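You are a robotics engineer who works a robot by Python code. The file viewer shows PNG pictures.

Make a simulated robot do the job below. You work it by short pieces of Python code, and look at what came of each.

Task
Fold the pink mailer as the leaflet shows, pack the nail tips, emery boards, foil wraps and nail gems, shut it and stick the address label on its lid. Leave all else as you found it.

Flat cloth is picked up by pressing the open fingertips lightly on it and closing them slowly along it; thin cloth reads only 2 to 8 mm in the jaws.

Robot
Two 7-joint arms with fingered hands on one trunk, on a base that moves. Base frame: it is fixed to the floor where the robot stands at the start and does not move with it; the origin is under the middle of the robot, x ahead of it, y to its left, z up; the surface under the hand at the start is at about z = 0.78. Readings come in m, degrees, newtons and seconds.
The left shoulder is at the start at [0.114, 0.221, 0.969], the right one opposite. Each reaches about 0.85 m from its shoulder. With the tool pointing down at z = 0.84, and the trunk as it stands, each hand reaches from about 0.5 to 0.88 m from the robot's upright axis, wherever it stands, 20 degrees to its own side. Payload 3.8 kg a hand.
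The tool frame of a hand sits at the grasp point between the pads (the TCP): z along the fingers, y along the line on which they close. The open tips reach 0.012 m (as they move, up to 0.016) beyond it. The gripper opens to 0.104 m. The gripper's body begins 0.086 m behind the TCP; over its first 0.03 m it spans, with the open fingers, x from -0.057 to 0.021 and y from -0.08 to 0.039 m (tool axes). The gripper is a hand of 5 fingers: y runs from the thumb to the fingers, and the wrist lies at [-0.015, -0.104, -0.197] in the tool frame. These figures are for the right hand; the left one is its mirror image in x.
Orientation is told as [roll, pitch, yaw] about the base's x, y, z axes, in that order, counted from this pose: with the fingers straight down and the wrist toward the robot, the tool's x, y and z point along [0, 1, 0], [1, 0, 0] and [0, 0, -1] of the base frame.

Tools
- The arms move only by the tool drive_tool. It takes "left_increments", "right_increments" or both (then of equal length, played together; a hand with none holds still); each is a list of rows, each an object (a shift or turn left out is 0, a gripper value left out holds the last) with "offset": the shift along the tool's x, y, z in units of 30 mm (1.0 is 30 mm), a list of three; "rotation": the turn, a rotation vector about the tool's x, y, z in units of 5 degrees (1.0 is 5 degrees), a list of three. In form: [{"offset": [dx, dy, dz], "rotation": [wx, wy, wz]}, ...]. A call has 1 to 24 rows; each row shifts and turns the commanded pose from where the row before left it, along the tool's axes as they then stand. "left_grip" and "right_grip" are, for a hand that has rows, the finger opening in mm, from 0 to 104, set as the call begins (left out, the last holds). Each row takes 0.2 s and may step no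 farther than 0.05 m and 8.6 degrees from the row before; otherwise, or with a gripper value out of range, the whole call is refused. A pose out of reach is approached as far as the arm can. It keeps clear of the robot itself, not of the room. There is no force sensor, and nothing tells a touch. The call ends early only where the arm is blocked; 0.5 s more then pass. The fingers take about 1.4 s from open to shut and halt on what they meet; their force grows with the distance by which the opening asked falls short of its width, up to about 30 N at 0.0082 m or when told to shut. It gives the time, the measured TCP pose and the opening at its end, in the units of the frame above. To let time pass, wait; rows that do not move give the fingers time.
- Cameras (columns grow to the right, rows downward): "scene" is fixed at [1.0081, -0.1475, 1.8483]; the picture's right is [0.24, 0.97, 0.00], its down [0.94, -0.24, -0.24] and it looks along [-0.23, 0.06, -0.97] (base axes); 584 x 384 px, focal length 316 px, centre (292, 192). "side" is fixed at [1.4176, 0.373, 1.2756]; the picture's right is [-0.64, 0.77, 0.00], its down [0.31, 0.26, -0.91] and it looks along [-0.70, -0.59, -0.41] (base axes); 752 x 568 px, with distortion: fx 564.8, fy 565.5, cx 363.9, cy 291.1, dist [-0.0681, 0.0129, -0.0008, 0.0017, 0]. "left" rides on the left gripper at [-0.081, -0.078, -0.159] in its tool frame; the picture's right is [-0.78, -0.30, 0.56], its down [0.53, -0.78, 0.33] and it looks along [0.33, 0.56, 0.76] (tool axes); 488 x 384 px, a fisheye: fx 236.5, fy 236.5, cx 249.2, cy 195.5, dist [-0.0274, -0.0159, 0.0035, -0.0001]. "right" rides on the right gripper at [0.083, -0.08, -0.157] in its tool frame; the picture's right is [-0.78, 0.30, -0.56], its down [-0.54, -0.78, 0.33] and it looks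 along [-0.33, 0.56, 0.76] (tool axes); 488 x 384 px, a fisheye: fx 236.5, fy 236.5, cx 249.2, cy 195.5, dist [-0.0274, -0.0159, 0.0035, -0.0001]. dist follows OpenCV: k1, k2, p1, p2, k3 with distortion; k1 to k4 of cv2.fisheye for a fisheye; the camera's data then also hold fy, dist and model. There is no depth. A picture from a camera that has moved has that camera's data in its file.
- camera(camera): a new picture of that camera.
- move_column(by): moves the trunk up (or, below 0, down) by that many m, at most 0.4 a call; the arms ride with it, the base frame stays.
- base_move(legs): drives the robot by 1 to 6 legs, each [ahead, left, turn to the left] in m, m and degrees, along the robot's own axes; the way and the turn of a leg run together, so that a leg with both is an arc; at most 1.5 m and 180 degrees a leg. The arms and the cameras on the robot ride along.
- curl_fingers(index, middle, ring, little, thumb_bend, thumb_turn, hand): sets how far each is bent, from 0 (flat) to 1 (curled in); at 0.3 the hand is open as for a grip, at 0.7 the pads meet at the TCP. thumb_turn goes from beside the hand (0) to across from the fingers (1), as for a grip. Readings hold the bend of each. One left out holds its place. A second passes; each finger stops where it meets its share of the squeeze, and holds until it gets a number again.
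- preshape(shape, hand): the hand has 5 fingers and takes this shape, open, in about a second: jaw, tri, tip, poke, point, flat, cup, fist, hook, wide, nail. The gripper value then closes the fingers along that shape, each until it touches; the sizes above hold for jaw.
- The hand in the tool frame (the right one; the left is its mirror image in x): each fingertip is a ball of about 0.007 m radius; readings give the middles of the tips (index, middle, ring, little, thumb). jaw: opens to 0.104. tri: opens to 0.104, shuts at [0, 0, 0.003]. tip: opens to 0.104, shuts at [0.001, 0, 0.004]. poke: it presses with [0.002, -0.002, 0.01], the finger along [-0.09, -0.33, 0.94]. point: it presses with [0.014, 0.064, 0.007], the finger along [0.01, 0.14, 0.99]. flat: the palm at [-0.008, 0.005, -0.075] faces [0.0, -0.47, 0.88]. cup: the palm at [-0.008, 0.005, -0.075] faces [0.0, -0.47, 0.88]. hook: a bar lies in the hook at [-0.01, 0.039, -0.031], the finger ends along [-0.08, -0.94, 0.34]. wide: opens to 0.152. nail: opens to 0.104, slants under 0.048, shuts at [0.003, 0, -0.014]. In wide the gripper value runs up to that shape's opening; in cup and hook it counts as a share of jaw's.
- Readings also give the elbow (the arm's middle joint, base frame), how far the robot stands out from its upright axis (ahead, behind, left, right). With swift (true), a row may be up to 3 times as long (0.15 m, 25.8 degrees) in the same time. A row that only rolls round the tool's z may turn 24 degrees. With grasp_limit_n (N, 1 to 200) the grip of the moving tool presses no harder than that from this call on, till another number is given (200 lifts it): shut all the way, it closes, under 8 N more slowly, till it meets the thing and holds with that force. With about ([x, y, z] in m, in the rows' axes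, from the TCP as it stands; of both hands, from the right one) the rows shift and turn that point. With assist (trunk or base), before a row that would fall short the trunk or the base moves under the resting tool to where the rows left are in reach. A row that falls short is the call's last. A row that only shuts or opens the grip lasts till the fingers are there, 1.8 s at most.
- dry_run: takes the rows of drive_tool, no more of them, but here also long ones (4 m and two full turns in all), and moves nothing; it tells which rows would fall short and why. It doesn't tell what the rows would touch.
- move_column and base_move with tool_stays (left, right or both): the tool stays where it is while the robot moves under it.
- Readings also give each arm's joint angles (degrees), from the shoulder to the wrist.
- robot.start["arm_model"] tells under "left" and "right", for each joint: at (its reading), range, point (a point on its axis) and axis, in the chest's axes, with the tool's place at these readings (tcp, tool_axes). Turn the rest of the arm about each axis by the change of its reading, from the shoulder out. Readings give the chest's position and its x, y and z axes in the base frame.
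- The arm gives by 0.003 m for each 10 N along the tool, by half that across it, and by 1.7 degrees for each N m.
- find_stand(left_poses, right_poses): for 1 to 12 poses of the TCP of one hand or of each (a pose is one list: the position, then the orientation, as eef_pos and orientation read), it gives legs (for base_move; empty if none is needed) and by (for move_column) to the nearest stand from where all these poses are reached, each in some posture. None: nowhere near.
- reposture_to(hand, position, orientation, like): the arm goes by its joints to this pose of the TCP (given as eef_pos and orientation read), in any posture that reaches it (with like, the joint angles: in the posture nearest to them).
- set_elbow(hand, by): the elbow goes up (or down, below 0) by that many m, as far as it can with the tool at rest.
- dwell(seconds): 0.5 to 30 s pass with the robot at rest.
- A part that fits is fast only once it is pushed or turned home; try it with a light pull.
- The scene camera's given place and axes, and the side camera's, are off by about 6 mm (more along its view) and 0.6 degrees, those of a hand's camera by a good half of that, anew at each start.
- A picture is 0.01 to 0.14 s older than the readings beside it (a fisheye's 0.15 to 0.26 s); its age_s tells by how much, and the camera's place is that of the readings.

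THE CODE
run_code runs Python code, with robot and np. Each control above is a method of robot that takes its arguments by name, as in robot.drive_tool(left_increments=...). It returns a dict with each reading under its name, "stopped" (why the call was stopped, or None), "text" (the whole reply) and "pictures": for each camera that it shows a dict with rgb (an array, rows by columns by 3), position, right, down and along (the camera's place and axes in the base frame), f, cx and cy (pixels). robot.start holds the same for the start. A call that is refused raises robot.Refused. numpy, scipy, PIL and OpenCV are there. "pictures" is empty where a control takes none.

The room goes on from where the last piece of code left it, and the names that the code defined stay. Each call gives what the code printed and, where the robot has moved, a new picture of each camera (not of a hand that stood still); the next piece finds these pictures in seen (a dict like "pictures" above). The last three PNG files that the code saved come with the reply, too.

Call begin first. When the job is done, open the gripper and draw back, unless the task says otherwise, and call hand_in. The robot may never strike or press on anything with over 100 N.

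Request:
begin()

```text
The code runs in /workdir/runs/start0.
time_s: 0.0
left_eef_pos: [0.5073, 0.0252, 1.0349]
left_orientation: [0.0, 0.0, 0.0]
left_opening: 0.1036
left_shape: jaw
left_bend: [0.3, 0.3, 0.3, 0.3, 0.3, 0.97]
left_fingertips: [[-0.0065, 0.0578, 0.0027], [0.0112, 0.0588, 0.004], [0.0275, 0.0599, -0.0001], [0.0421, 0.0566, -0.0195], [-0.0003, -0.0591, 0.0019]]
left_joint angles: [125.7, 23.5, -58.4, 103.7, 73.1, -115.2, 70.5]
left_elbow: [0.3794, 0.3169, 1.051]
right_eef_pos: [0.4675, -0.4079, 1.0267]
right_orientation: [0.0, 0.0, 0.0]
right_opening: 0.1034
right_shape: jaw
right_bend: [0.3, 0.3, 0.3, 0.3, 0.3, 0.97]
right_fingertips: [[0.0067, 0.0573, 0.0022], [-0.0116, 0.0596, 0.0045], [-0.0285, 0.0587, 0.0004], [-0.0435, 0.0568, -0.0187], [-0.0004, -0.0582, 0.0017]]
right_joint angles: [55.8, 111.7, -1.3, 108.7, 109.5, -79.3, 17.1]
right_elbow: [0.0768, -0.4924, 1.0754]
trunk travel left (down, up): [-0.075, 0.381]
robot x, y, heading: [-0.0015, 0.002, -0.4]
stands out: [0.583, 0.316, 0.386, 0.565]
chest position: [0.0768, -0.0009, 0.9837]
chest axes: [[0.9295, 0.0, -0.3689], [0.0, 1.0, 0.0001], [0.3689, -0.0001, 0.9295]]
at 0 s; pictures: scene, right, left, side
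```

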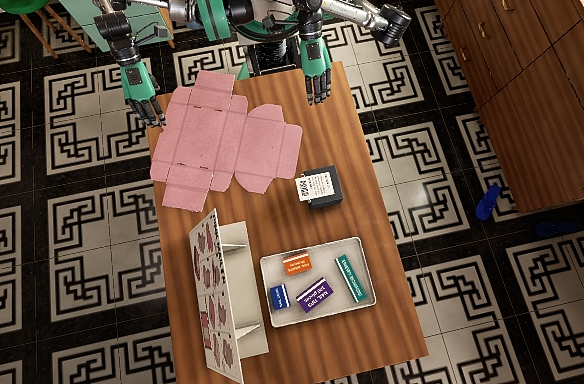

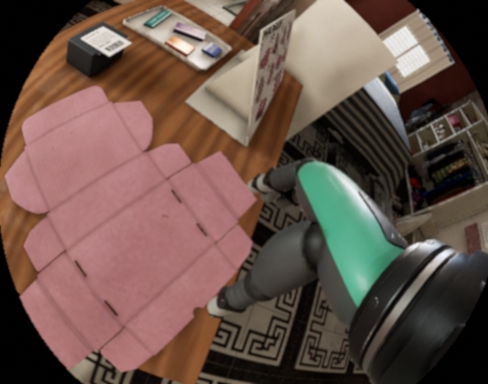

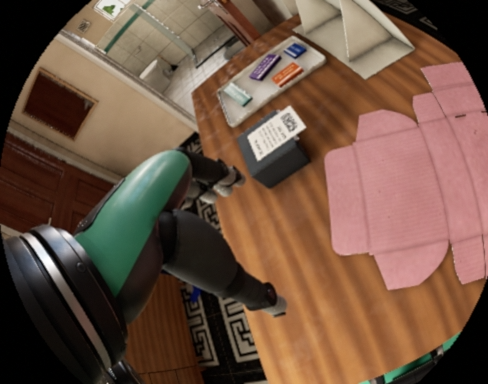

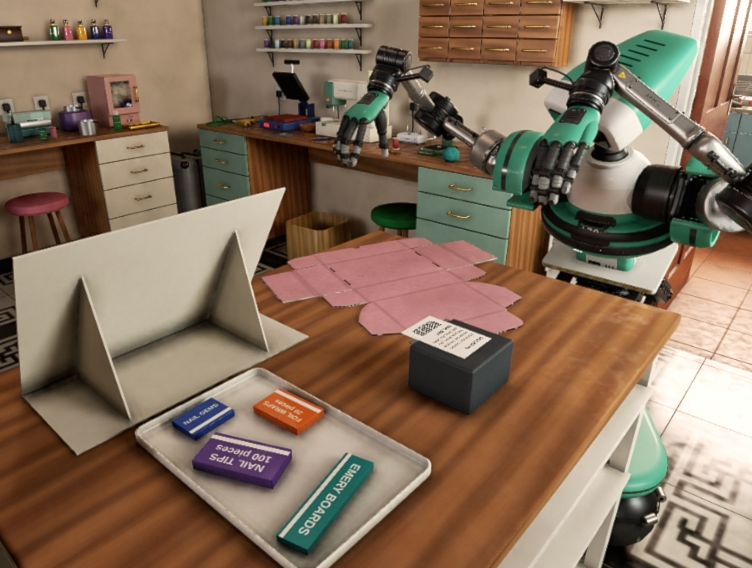

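```python
import cv2, json, os
from PIL import Image
S=robot.start
print(S.keys())
for k,v in S['pictures'].items():
    print(k,{a:(b if a!='rgb' else b.shape) for a,b in v.items()})
print(S['arm_model'])
def save(img,name,scale=1,crop=None):
    if crop is not None:
        x0,y0,x1,y1=crop; img=img[y0:y1,x0:x1]
    if scale!=1: img=cv2.resize(img,None,fx=scale,fy=scale,interpolation=cv2.INTER_CUBIC)
    Image.fromarray(img).save(name)
P=S['pictures']
save(P['scene']['rgb'],'a.png',4,(130,50,400,384))
save(P['side']['rgb'],'b.png',3,(230,210,560,430))
save(P['right']['rgb'],'c.png',3)
print(os.getcwd(), os.listdir('.'))
```

```text
dict_keys(['stopped', 'text', 'time_s', 'left_eef_pos', 'left_orientation', 'left_opening', 'left_shape', 'left_bend', 'left_fingertips', 'left_joint angles', 'left_elbow', 'right_eef_pos', 'right_orientation', 'right_opening', 'right_shape', 'right_bend', 'right_fingertips', 'right_joint angles', 'right_elbow', 'trunk travel left (down, up)', 'robot x, y, heading', 'stands out', 'chest position', 'chest axes', 'pictures', 'arm_model'])
scene {'position': array([ 1.0081, -0.1475,  1.8483]), 'right': array([0.2428, 0.9701, 0.    ]), 'down': array([ 0.9423, -0.2359, -0.2375]), 'along': array([-0.2304,  0.0577, -0.9714]), 'f': 315.5, 'cx': 292.0, 'cy': 192.0, 'age_s': 0.062, 'rgb': (384, 584, 3)}
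right {'position': array([ 0.388 , -0.3246,  1.1821]), 'right': array([ 0.2954, -0.7761,  0.5572]), 'down': array([-0.777 , -0.5345, -0.3325]), 'along': array([ 0.5559, -0.3347, -0.7609]), 'f': 236.5, 'cx': 249.2, 'cy': 195.5, 'fy': 236.5, 'dist': array([-0.0274, -0.0159,  0.0035, -0.0001]), 'model': 'fisheye', 'age_s': 0.221, 'rgb': (384, 488, 3)}
left {'position': array([ 0.4285, -0.0559,  1.1938]), 'right': array([-0.2969, -0.7766, -0.5557]), 'down': array([-0.7769,  0.5347, -0.3323]), 'along': array([ 0.5553,  0.333 , -0.7621]), 'f': 236.5, 'cx': 249.2, 'cy': 195.5, 'fy': 236.5, 'dist': array([-0.0274, -0.0159,  0.0035, -0.0001]), 'model': 'fisheye', 'age_s': 0.185, 'rgb': (384, 488, 3)}
side {'position': array([1.4176, 0.373 , 1.2756]), 'right': array([-0.6406,  0.7679,  0.    ]), 'down': array([ 0.3122,  0.2605, -0.9136]), 'along': array([-0.7015, -0.5852, -0.4066]), 'f': 564.8, 'cx': 363.9, 'cy': 291.1, 'fy': 565.5, 'dist': array([-0.0681,  0.0129, -0.0008,  0.0017,  0.    ]), 'model': 'radial', 'age_s': 0.091, 'rgb': (568, 752, 3)}
{'left': {'at': [125.7, 23.55, -58.37, 103.74, 73.06, -115.17, 70.49], 'range': [[-66.0, 170.0], [-23.0, 147.0], [-147.0, 147.0], [2.0, 144.0], [-164.0, 164.0], [-115.0, 115.0], [-172.0, 172.0]], 'point': [[0.0396, 0.1522, 0.0001], [0.0396, 0.2212, 0.0001], [0.1048, 0.2562, 0.047], [0.2561, 0.3148, 0.1749], [0.2556, 0.2312, 0.245], [0.2097, 0.041, 0.3519], [0.2567, 0.041, 0.3233]], 'axis': [[0.0, -1.0, 0.0001], [-0.5838, 0.0001, 0.8119], [-0.7443, -0.3995, -0.5351], [0.6671, -0.4808, -0.569], [0.2059, 0.8531, -0.4794], [-0.4905, -0.3339, -0.8049], [-0.8539, 0.0, 0.5204]], 'slides': [False, False, False, False, False, False, False], 'tcp': [0.3795, 0.0259, 0.2071], 'tool_axes': [[0.0, 1.0, -0.0001], [0.9295, 0.0, 0.3688], [0.3688, 0.0,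 -0.9295]]}, 'right': {'at': [55.84, 111.69, -1.33, 108.71, 109.47, -79.33, 17.13], 'range': [[-66.0, 170.0], [-23.0, 147.0], [-147.0, 147.0], [2.0, 144.0], [-164.0, 164.0], [-115.0, 115.0], [-172.0, 172.0]], 'point': [[0.0396, -0.152, 0.0002], [0.0396, -0.221, 0.0002], [0.0128, -0.3024, 0.0184], [-0.0326, -0.4926, 0.0849], [0.0322, -0.4883, 0.1725], [0.1764, -0.4236, 0.3299], [0.2233, -0.4236, 0.3013]], 'axis': [[0.0, -1.0, 0.0001], [-0.5613, -0.0001, -0.8276], [-0.3059, -0.9292, 0.2075], [-0.7557, 0.3696, 0.5406], [0.6465, 0.2899, 0.7056], [0.1538, -0.9555, 0.2517], [0.854, 0.0004, -0.5203]], 'slides': [False, False, False, False, False, False, False], 'tcp': [0.3462, -0.4086, 0.1851], 'tool_axes': [[-0.0005, 1.0, -0.0001], [0.9295, 0.0005, 0.3689], [0.3689, 0.0001, -0.9295]]}}
/workdir/runs/start0 ['now.json', '.link', '.new', 'a.png', '.mark', 'c.png', '.shown', 'printed.txt', 'pics', 'b.png']
at 0 s; pictures: a.png, b.png, c.png
```

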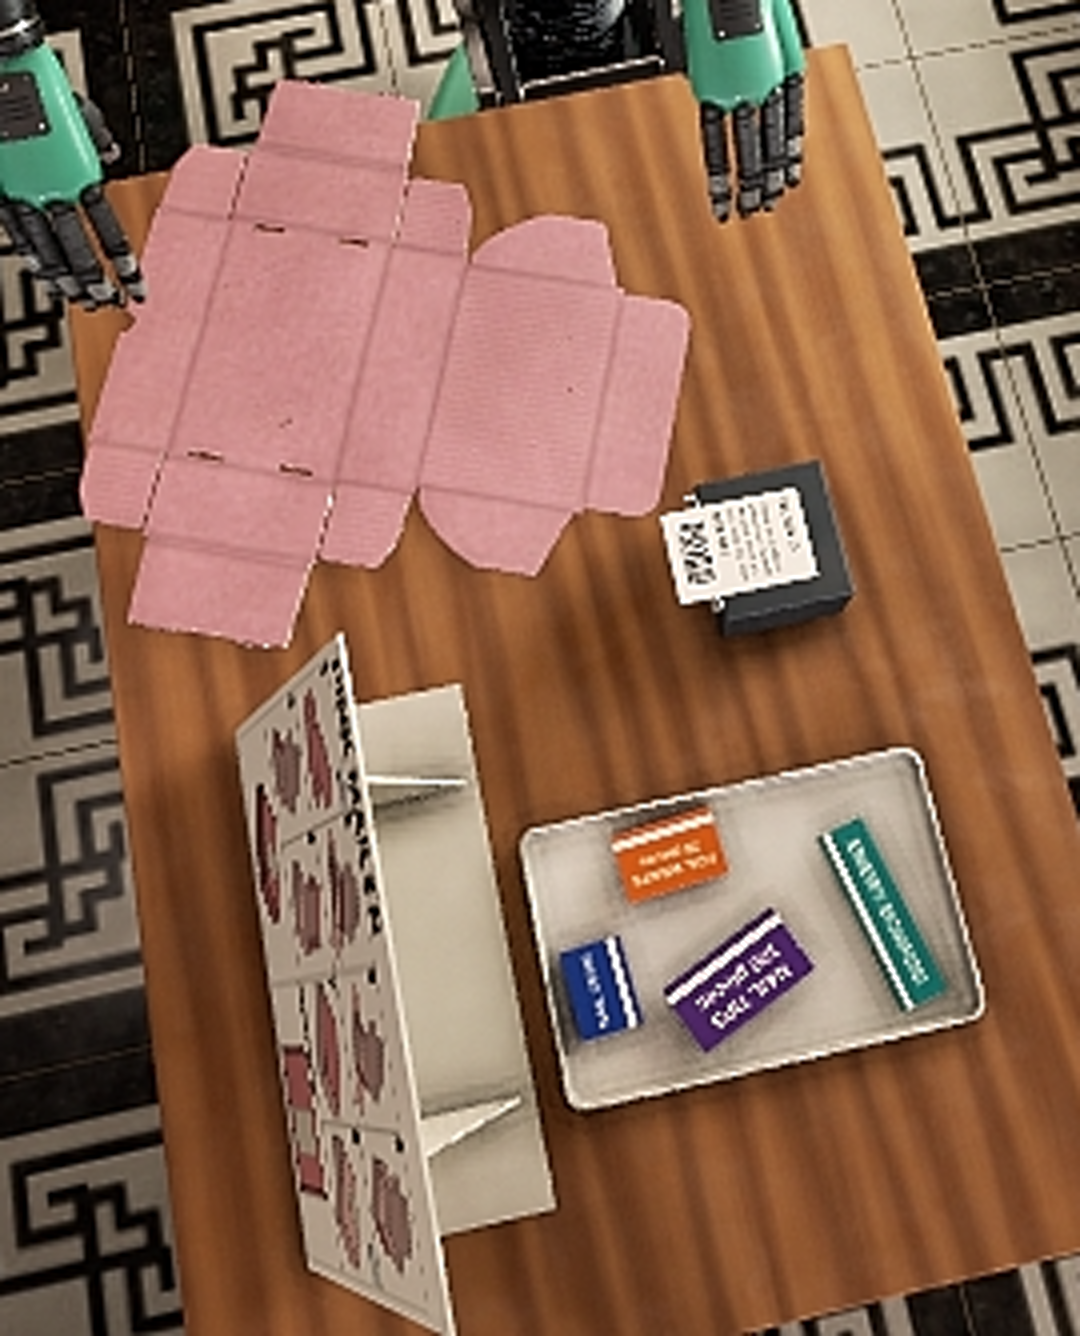

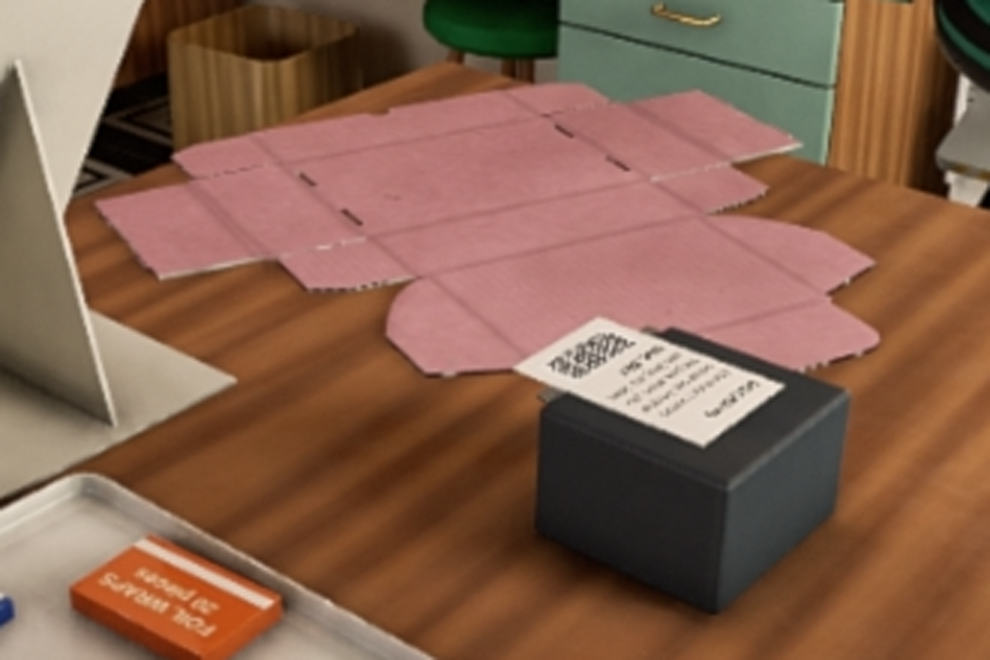

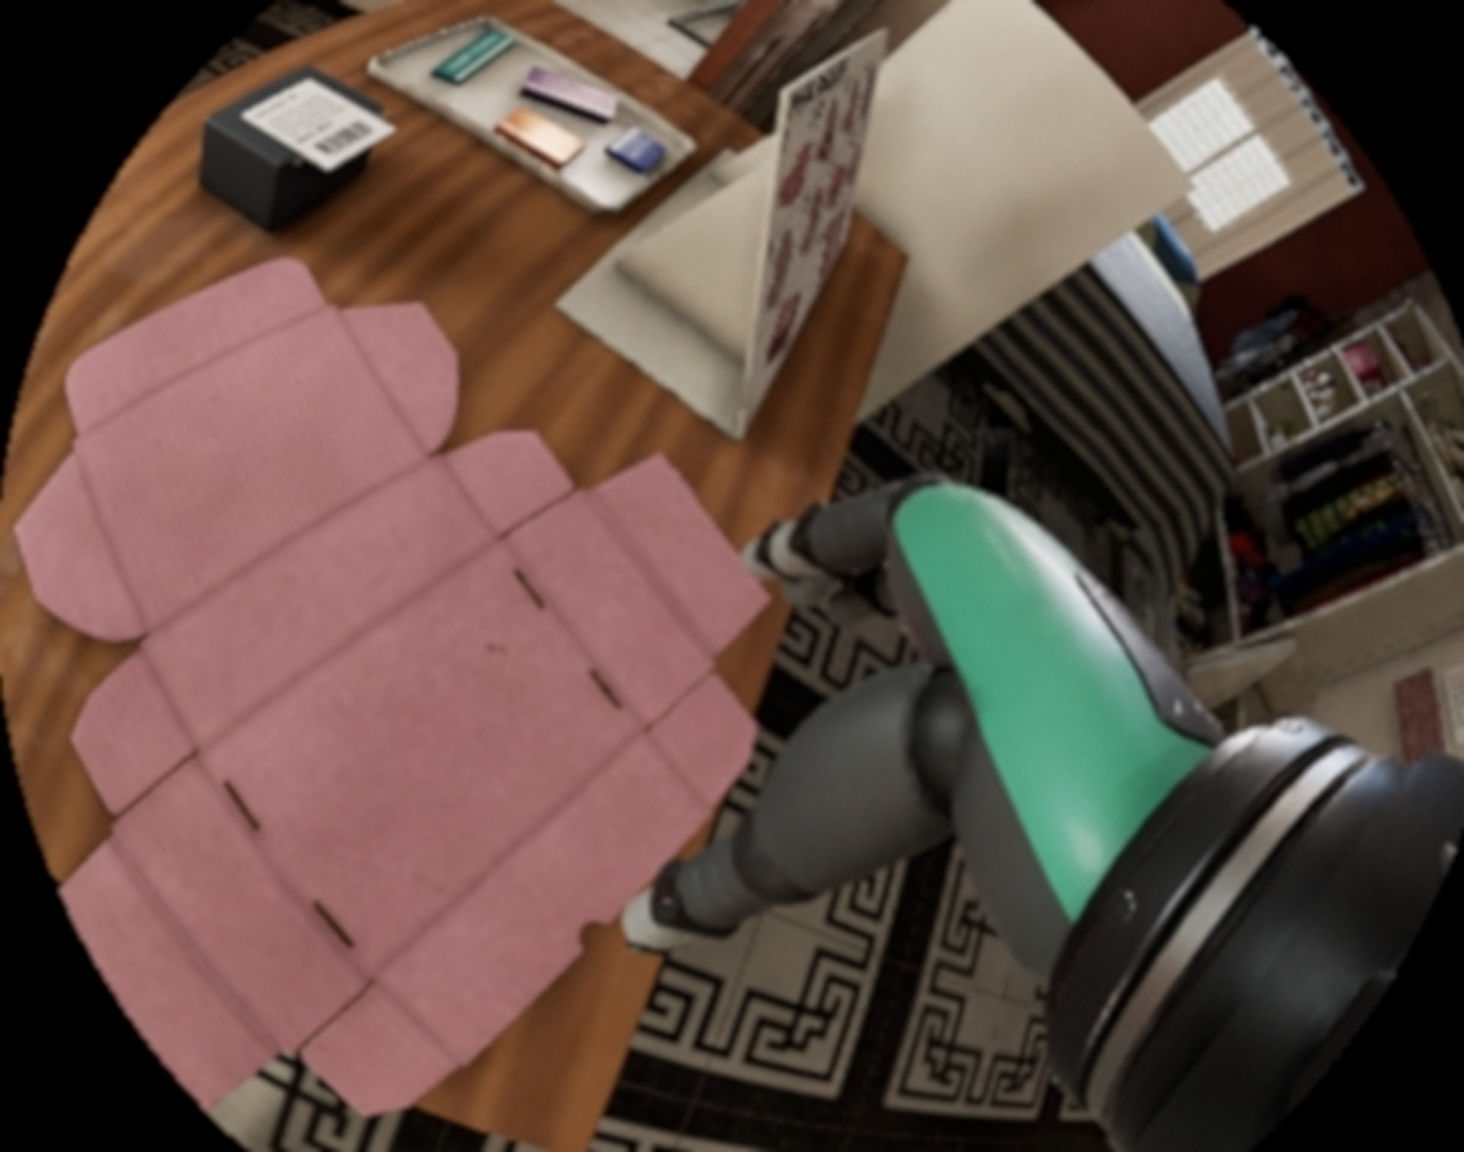

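```python
from scipy.spatial.transform import Rotation as Rot
np.set_printoptions(precision=4,suppress=True,linewidth=150)
def Kof(c): return np.array([[c['f'],0,c['cx']],[0,c.get('fy',c['f']),c['cy']],[0,0,1.]])
def Rc(c): return np.array([c['right'],c['down'],c['along']])
def proj(c,X):
    X=np.atleast_2d(np.array(X,float)); Y=(X-c['position'])@Rc(c).T
    m=c.get('model')
    if m=='fisheye':
        r=np.hypot(Y[:,0],Y[:,1]); th=np.arctan2(r,Y[:,2]); k=c['dist']
        td=th*(1+k[0]*th**2+k[1]*th**4+k[2]*th**6+k[3]*th**8)
        s=td/np.maximum(r,1e-9)
        return np.c_[c['f']*Y[:,0]*s+c['cx'],c['fy']*Y[:,1]*s+c['cy']]
    x=Y[:,0]/Y[:,2]; y=Y[:,1]/Y[:,2]
    if m=='radial':
        k1,k2,p1,p2,k3=c['dist']; r2=x*x+y*y; d=1+k1*r2+k2*r2**2+k3*r2**3
        x,y=x*d+2*p1*x*y+p2*(r2+2*x*x), y*d+p1*(r2+2*y*y)+2*p2*x*y
    return np.c_[c['f']*x+c['cx'],c.get('fy',c['f'])*y+c['cy']]
def ray(c,uv):
    uv=np.atleast_2d(np.array(uv,float)); m=c.get('model')
    if m=='fisheye':
        x=(uv[:,0]-c['cx'])/c['f']; y=(uv[:,1]-c['cy'])/c['fy']; td=np.hypot(x,y); th=td.copy(); k=c['dist']
        for _ in range(20):
            f=th*(1+k[0]*th**2+k[1]*th**4+k[2]*th**6+k[3]*th**8)-td
            th-=f/(1+3*k[0]*th**2+5*k[1]*th**4+7*k[2]*th**6+9*k[3]*th**8)
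        s=np.sin(th)/np.maximum(td,1e-9); d=np.c_[x*s,y*s,np.cos(th)]
    elif m=='radial':
        p=cv2.undistortPoints(uv.reshape(-1,1,2),Kof(c),np.array(c['dist'])).reshape(-1,2); d=np.c_[p,np.ones(len(p))]
    else: d=np.c_[(uv[:,0]-c['cx'])/c['f'],(uv[:,1]-c['cy'])/c['f'],np.ones(len(uv))]
    d=d@Rc(c); return d/np.linalg.norm(d,axis=1)[:,None]
def onz(c,uv,z):
    d=ray(c,uv); t=(z-c['position'][2])/d[:,2]; return c['position']+d*t[:,None]
def tri(*obs):
    A=np.zeros((3,3));b=np.zeros(3)
    for c,uv in obs:
        d=ray(c,uv)[0]; M=np.eye(3)-np.outer(d,d); A+=M; b+=M@c['position']
    X=np.linalg.solve(A,b)
    return X,[np.round(proj(c,X)[0]-np.array(uv),1) for c,uv in obs]
def topview(c,x0,x1,y0,y1,z,res=0.001):
    # image: up=+y , right=+x
    xs=np.arange(x0,x1,res); ys=np.arange(y1,y0,-res); XX,YY=np.meshgrid(xs,ys)
    uv=proj(c,np.c_[XX.ravel(),YY.ravel(),np.full(XX.size,z)]).reshape(XX.shape+(2,)).astype(np.float32)
    return cv2.remap(c['rgb'],uv[...,0],uv[...,1],cv2.INTER_CUBIC)
def grid(im,x0,x1,y0,y1,res,step=0.05):
    im=im.copy()
    for x in np.arange(np.ceil(x0/step)*step,x1,step):
        u=int(round((x-x0)/res)); 
        for y in np.arange(np.ceil(y0/step)*step,y1,step):
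            v=int(round((y1-y)/res)); cv2.drawMarker(im,(u,v),(0,255,255),cv2.MARKER_CROSS,7,1)
        cv2.putText(im,'%.2f'%x,(u-15,12),0,0.4,(255,255,0),1)
    for y in np.arange(np.ceil(y0/step)*step,y1,step):
        v=int(round((y1-y)/res)); cv2.putText(im,'%.2f'%y,(0,v+4),0,0.4,(255,255,0),1)
    return im
P0=P
B=(0.2,1.55,-0.65,0.35)
save(grid(topview(P['scene'],*B,0.78,0.001),*B,0.001,0.1),'a.png')
B=(0.25,0.9,-0.55,0.1)
save(grid(topview(P['right'],*B,0.78,0.0006),*B,0.0006),'b.png')
save(grid(topview(P['side'],*B,0.78,0.0006),*B,0.0006),'c.png')
```

```text
at 0 s; pictures: a.png, b.png, c.png
```

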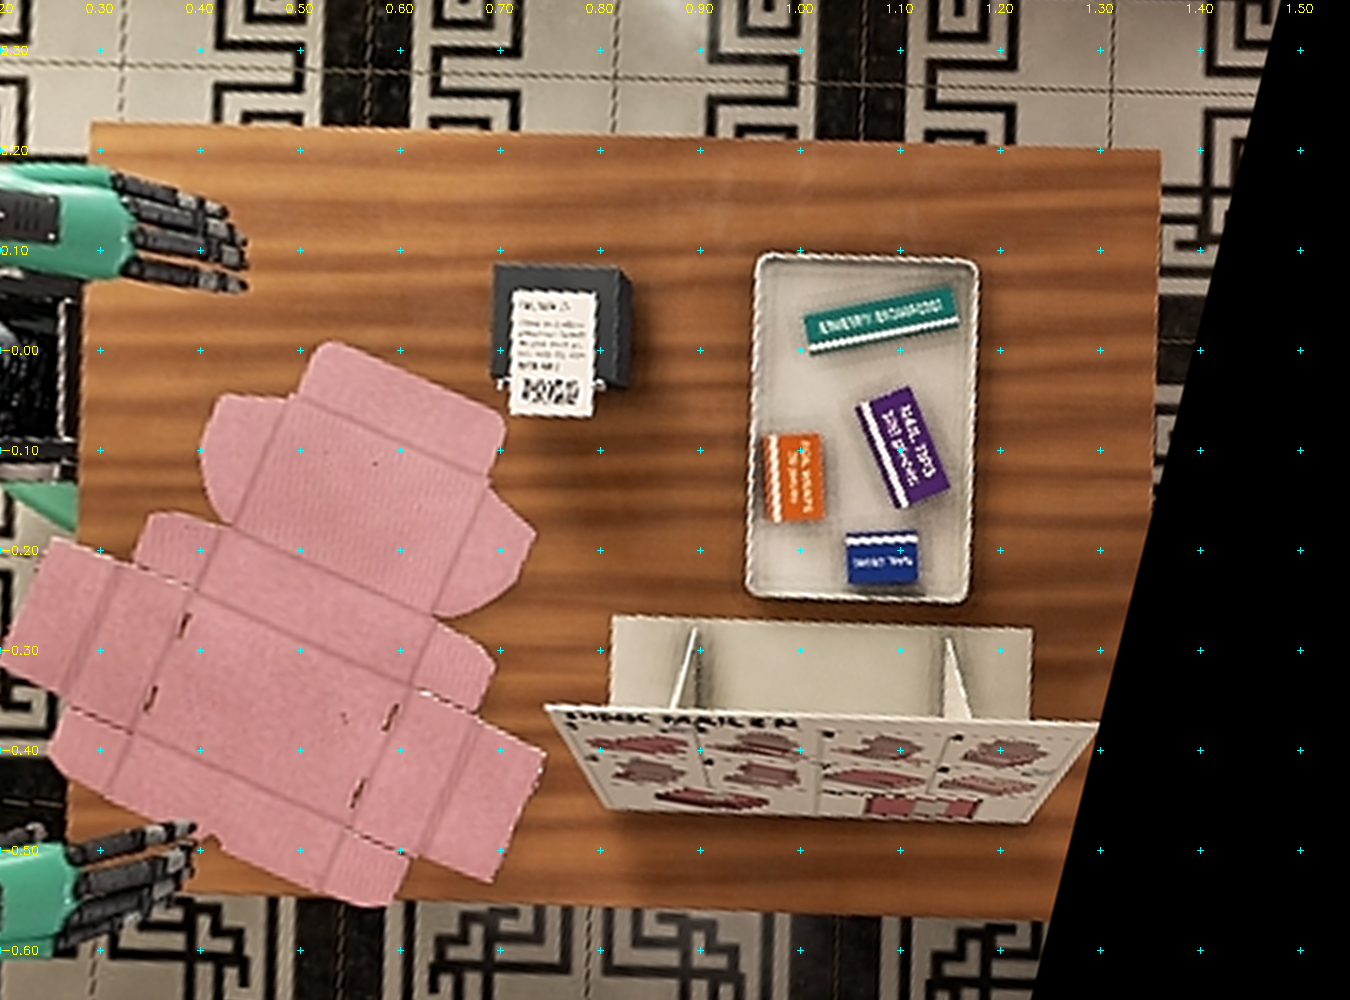

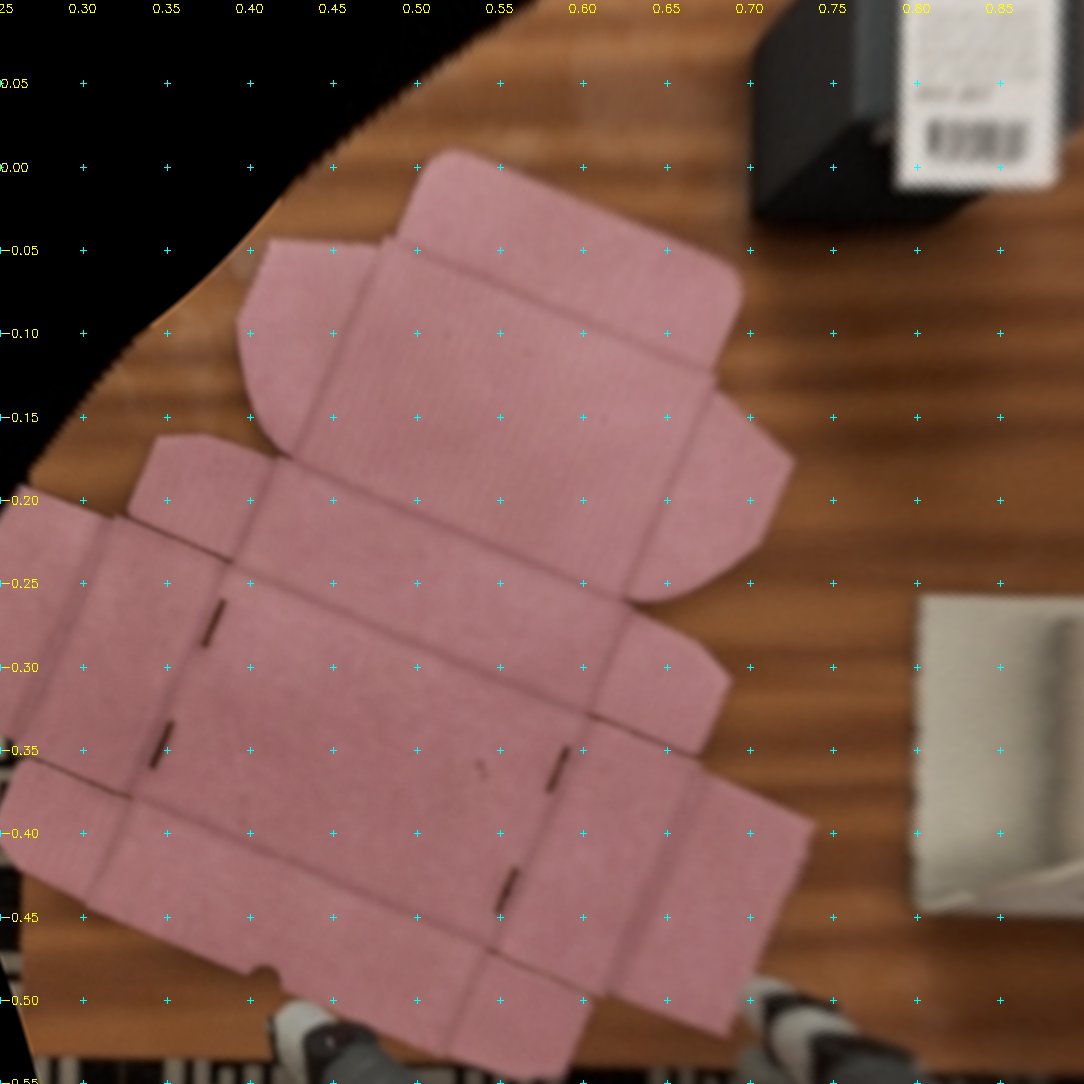

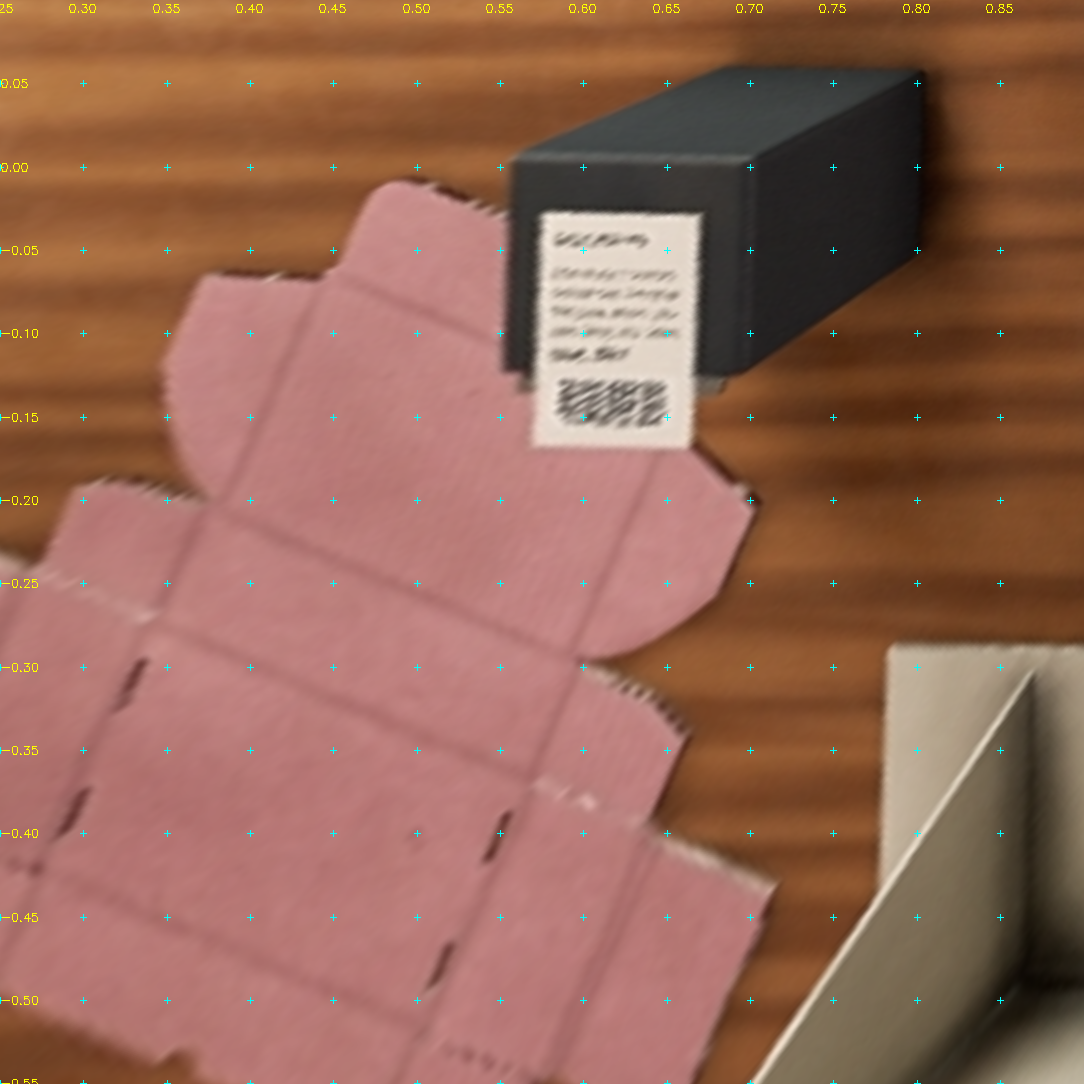

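```python
B=(-1.2,2.0,-2.4,1.6)
save(grid(topview(P['scene'],*B,0.0,0.003),*B,0.003,0.2),'a.png')
save(P['left']['rgb'],'b.png',2.5)
save(P['side']['rgb'],'c.png',2)
print(open('now.json').read()[:1500]); print(os.listdir('pics'))
```

```text
{"scene": "pics/001_scene", "right": "pics/001_right", "left": "pics/001_left", "side": "pics/001_side"}
['001_scene.png', '001_right.png', '000_scene.png', '000_left.json', '001_right.json', '000_left.png', '000_scene.json', '001_side.png', '001_side.json', '000_right.png', '001_left.png', '001_left.json', '000_side.json', '001_scene.json', '000_right.json', '000_side.png']
at 0 s; pictures: a.png, b.png, c.png
```

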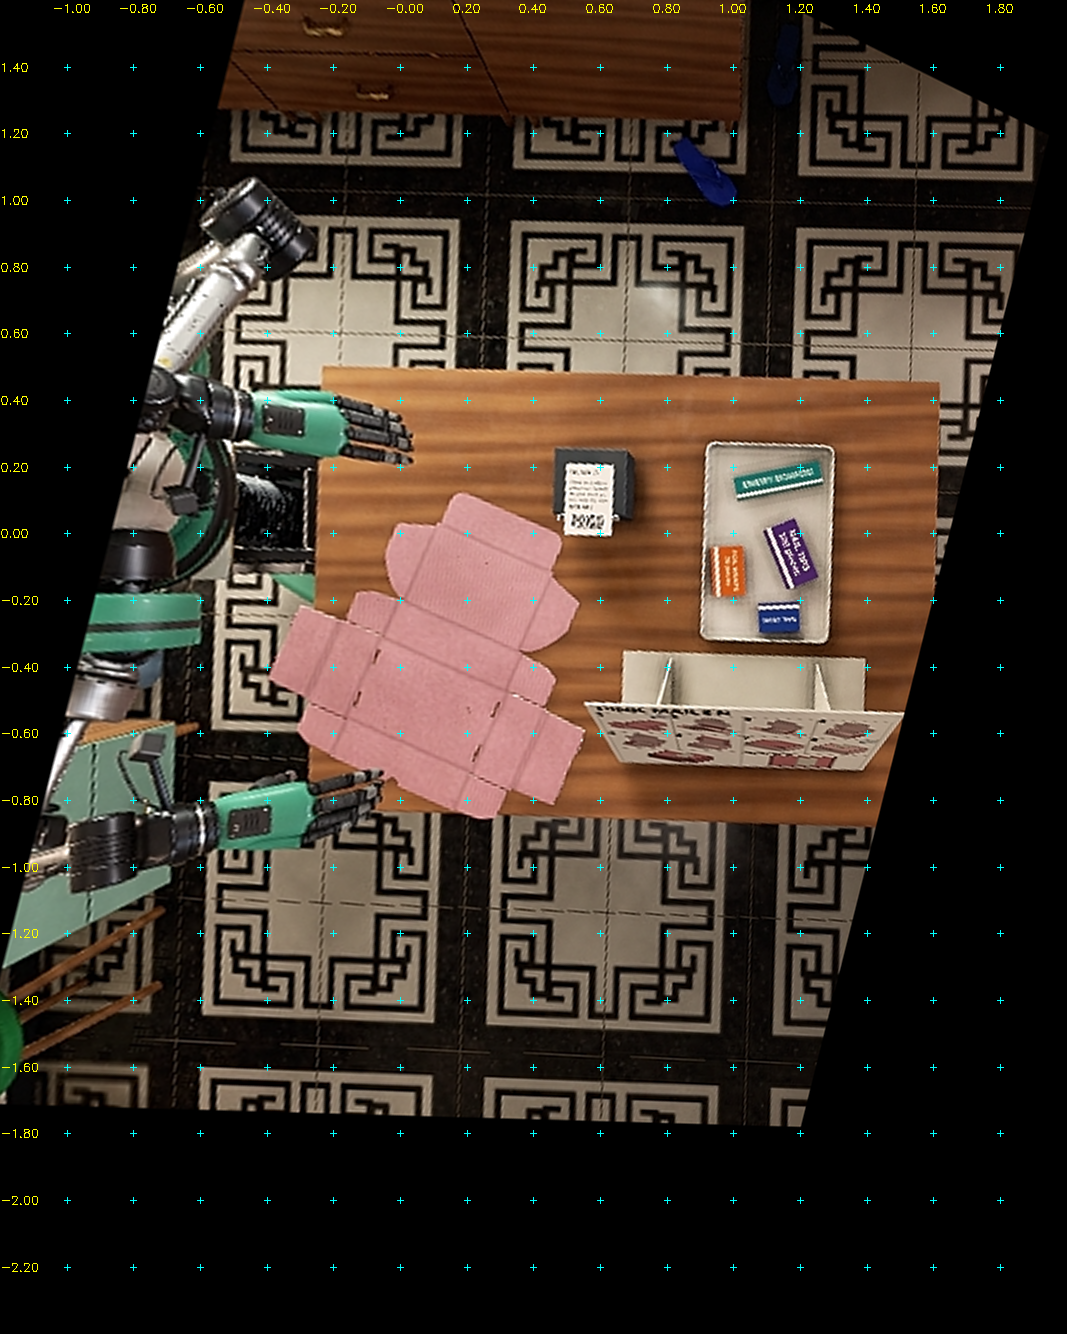

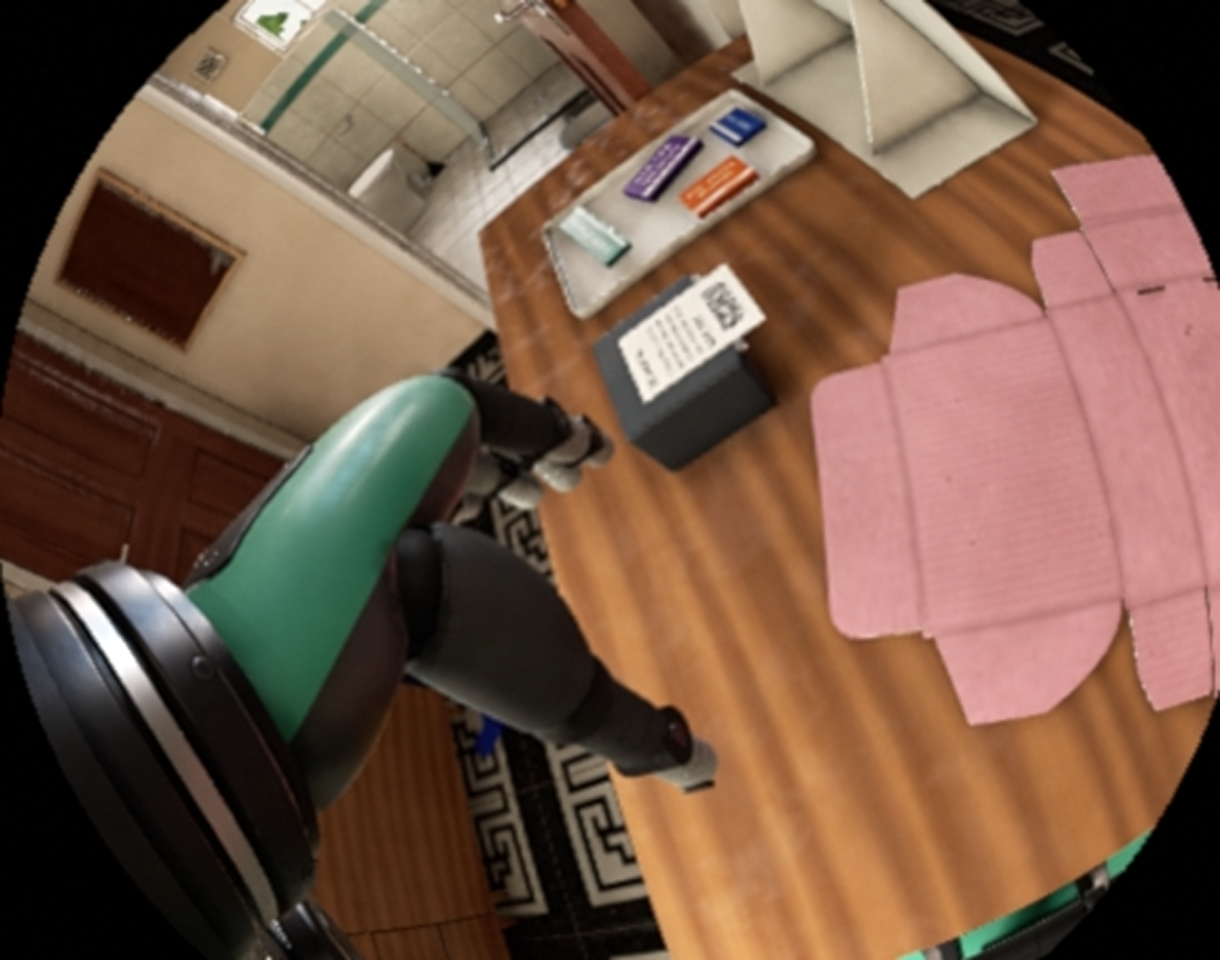

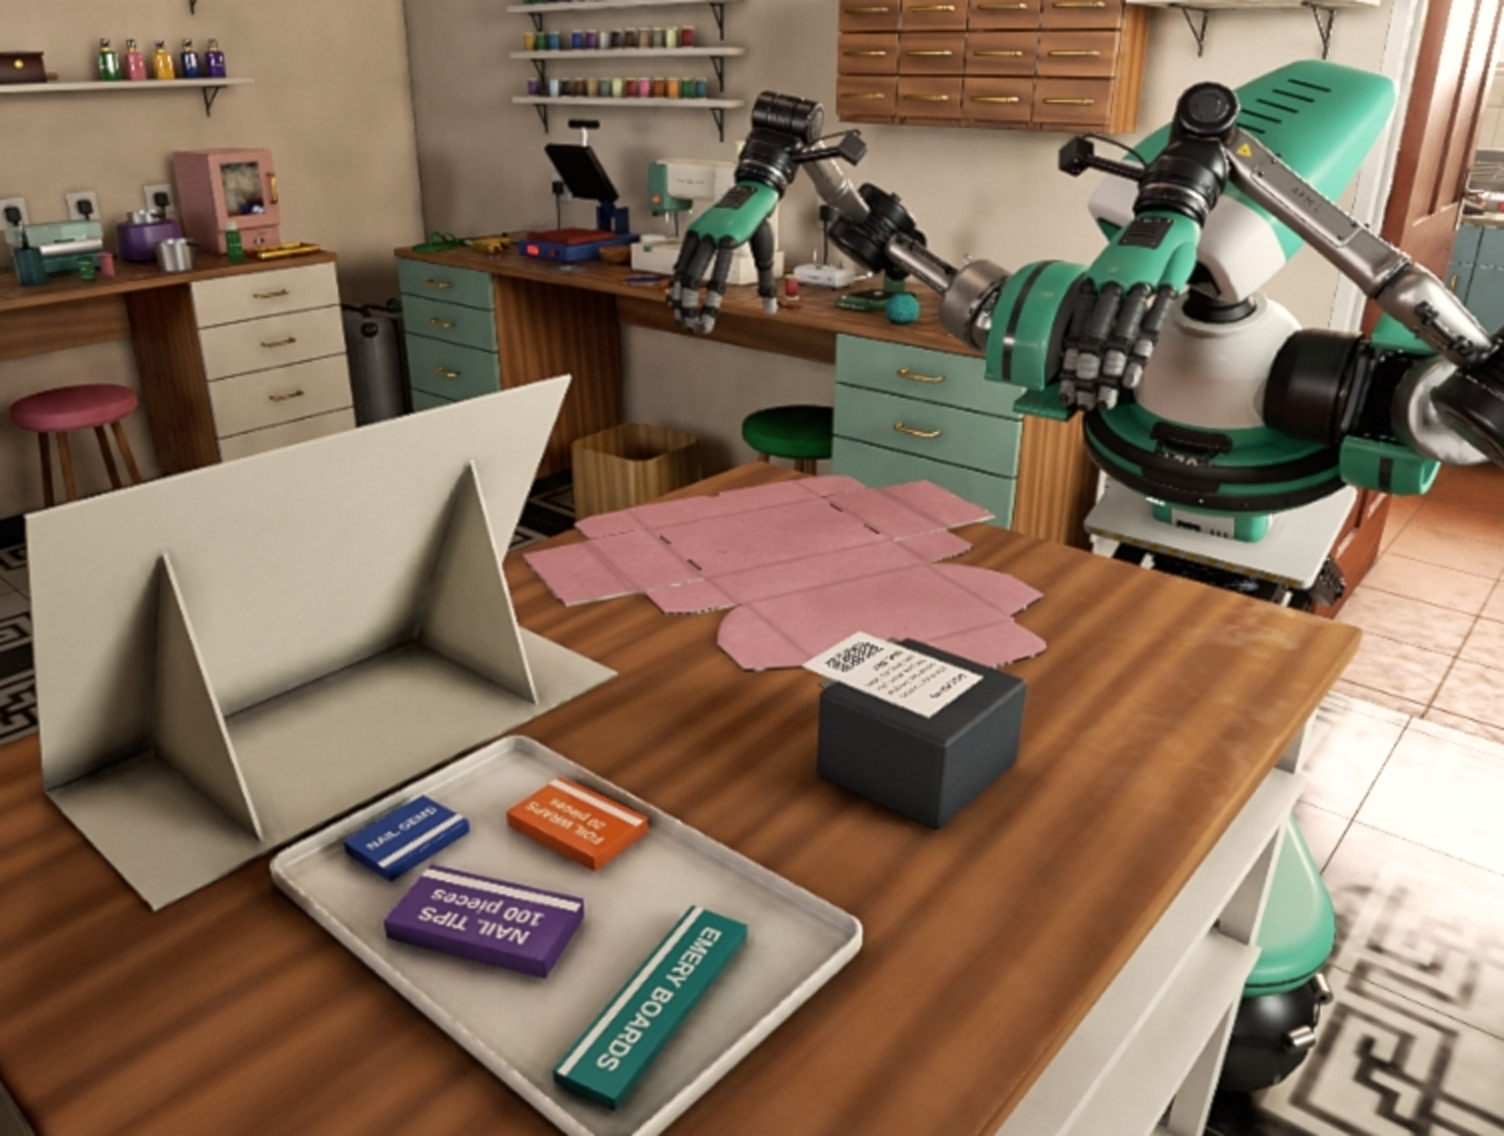

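```python
lib=r'''
from scipy.spatial.transform import Slerp
R0=np.array([[0,1,0],[1,0,0],[0,0,-1.]])
def o2R(o): return Rot.from_euler('xyz',o,degrees=True).as_matrix()@R0
def R2o(R): return Rot.from_matrix(R@R0.T).as_euler('xyz',degrees=True)
def rv(ax,deg): ax=np.array(ax,float); return Rot.from_rotvec(ax/np.linalg.norm(ax)*np.radians(deg)).as_matrix()
def unit(v): v=np.array(v,float); return v/np.linalg.norm(v)
def ang(Ra,Rb): return np.degrees(Rot.from_matrix(Ra.T@Rb).magnitude())
def upd(r):
    global LAST
    LAST=dict(LAST); LAST.update({k:v for k,v in r.items()}); return r
def pose(h): return np.array(LAST[h+'_eef_pos']),o2R(LAST[h+'_orientation'])
def tips(h):
    p,R=pose(h); return p+np.array(LAST[h+'_fingertips'])@R.T
def interp(a,b,n):
    w=Rot.from_matrix(a[1].T@b[1]).as_rotvec()
    return [(a[0]+(b[0]-a[0])*t, a[1]@Rot.from_rotvec(w*t).as_matrix()) for t in np.arange(1,n+1)/n]
def nsteps(a,b,ds,da): return max(1,int(np.ceil(max(np.linalg.norm(b[0]-a[0])/ds,ang(a[1],b[1])/da)-1e-6)))
def rows_of(a,path):
    rows=[]
    for b in path:
        rows.append({'offset':[float(x) for x in a[1].T@(b[0]-a[0])/0.03],'rotation':[float(x) for x in np.degrees(Rot.from_matrix(a[1].T@b[1]).as_rotvec())/5]}); a=b
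    return rows
'''
exec(lib)
LAST=dict(robot.start)
print(tri((P['side'],(285,188)),(P['scene'],(215,208.3)),(P['right'],(260.5,31.5))))
r=upd(robot.move_column(by=0.15)); print(r['text'])
```

```text
(array([ 0.8056, -0.3031,  1.0442]), [array([1.1, 7.6]), array([-0.1, -2.1]), array([ 5.9, -3.2])])
time_s: 2.4
left_eef_pos: [0.507, 0.0255, 1.1848]
left_orientation: [0.0, 0.3, 0.1]
left_opening: 0.1036
left_shape: jaw
left_bend: [0.3, 0.3, 0.3, 0.3, 0.3, 0.97]
left_fingertips: [[-0.0065, 0.0578, 0.0027], [0.0112, 0.0588, 0.004], [0.0275, 0.0599, -0.0001], [0.0421, 0.0566, -0.0195], [-0.0003, -0.0591, 0.0019]]
left_joint angles: [100.5, 17.8, -51.8, 95.7, 56.6, -115.2, 59.0]
left_elbow: [0.3369, 0.2883, 1.1766]
right_eef_pos: [0.469, -0.4088, 1.1762]
right_orientation: [0.0, 0.2, 0.1]
right_opening: 0.1034
right_shape: jaw
right_bend: [0.3, 0.3, 0.3, 0.3, 0.3, 0.97]
right_fingertips: [[0.0067, 0.0573, 0.0022], [-0.0116, 0.0596, 0.0045], [-0.0285, 0.0587, 0.0004], [-0.0435, 0.0568, -0.0187], [-0.0004, -0.0582, 0.0017]]
right_joint angles: [16.1, 110.0, 16.8, 101.9, 105.0, -73.5, 17.5]
right_elbow: [0.0631, -0.4919, 1.2539]
trunk travel left (down, up): [-0.225, 0.231]
robot x, y, heading: [-0.0015, 0.002, -0.4]
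stands out: [0.584, 0.316, 0.362, 0.564]
chest position: [0.0114, -0.0008, 1.151]
chest axes: [[0.9898, 0.0001, -0.1428], [0.0, 1.0, 0.0002], [0.1428, -0.0002, 0.9898]]
at 2 s; pictures: scene, right, left, side
```

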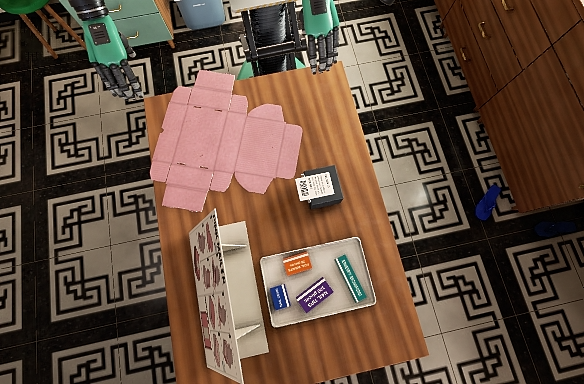

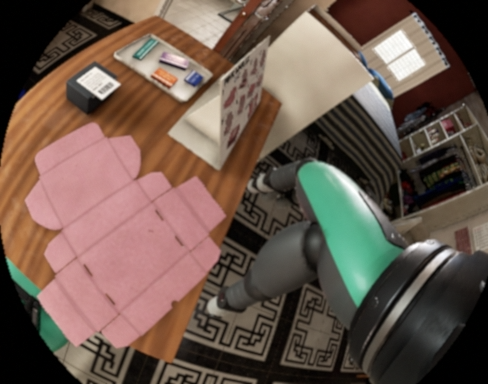

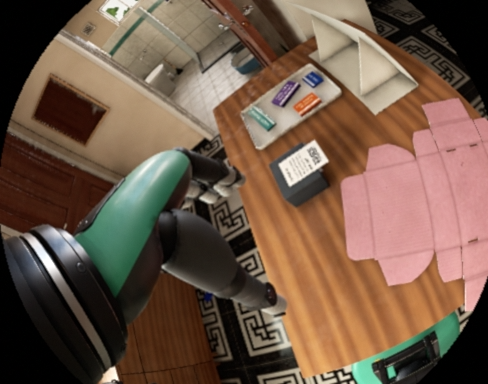

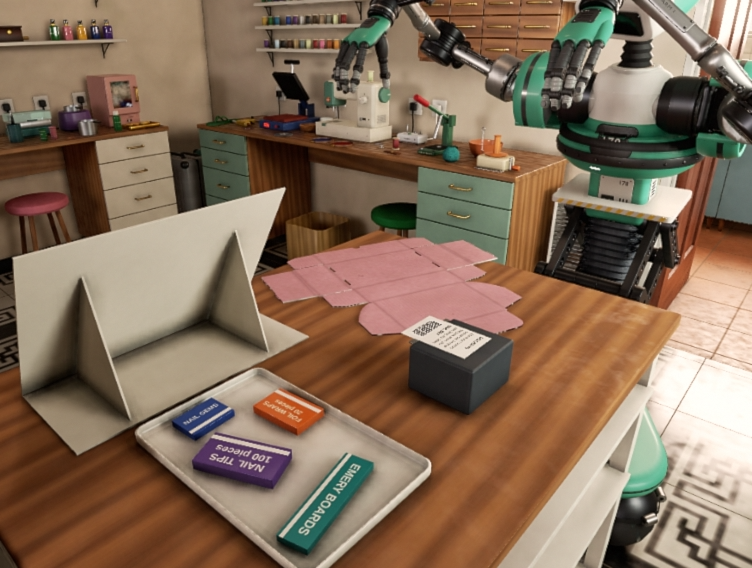

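```python
P1=dict(seen)
B=(-1.2,2.6,-2.6,0.8)
save(grid(topview(seen['scene'],*B,0.0,0.003),*B,0.003,0.2),'a.png')
save(grid(topview(seen['right'],*B,0.0,0.003),*B,0.003,0.2),'b.png')
save(seen['right']['rgb'],'c.png',3)
```

```text
at 2 s; pictures: a.png, b.png, c.png
```

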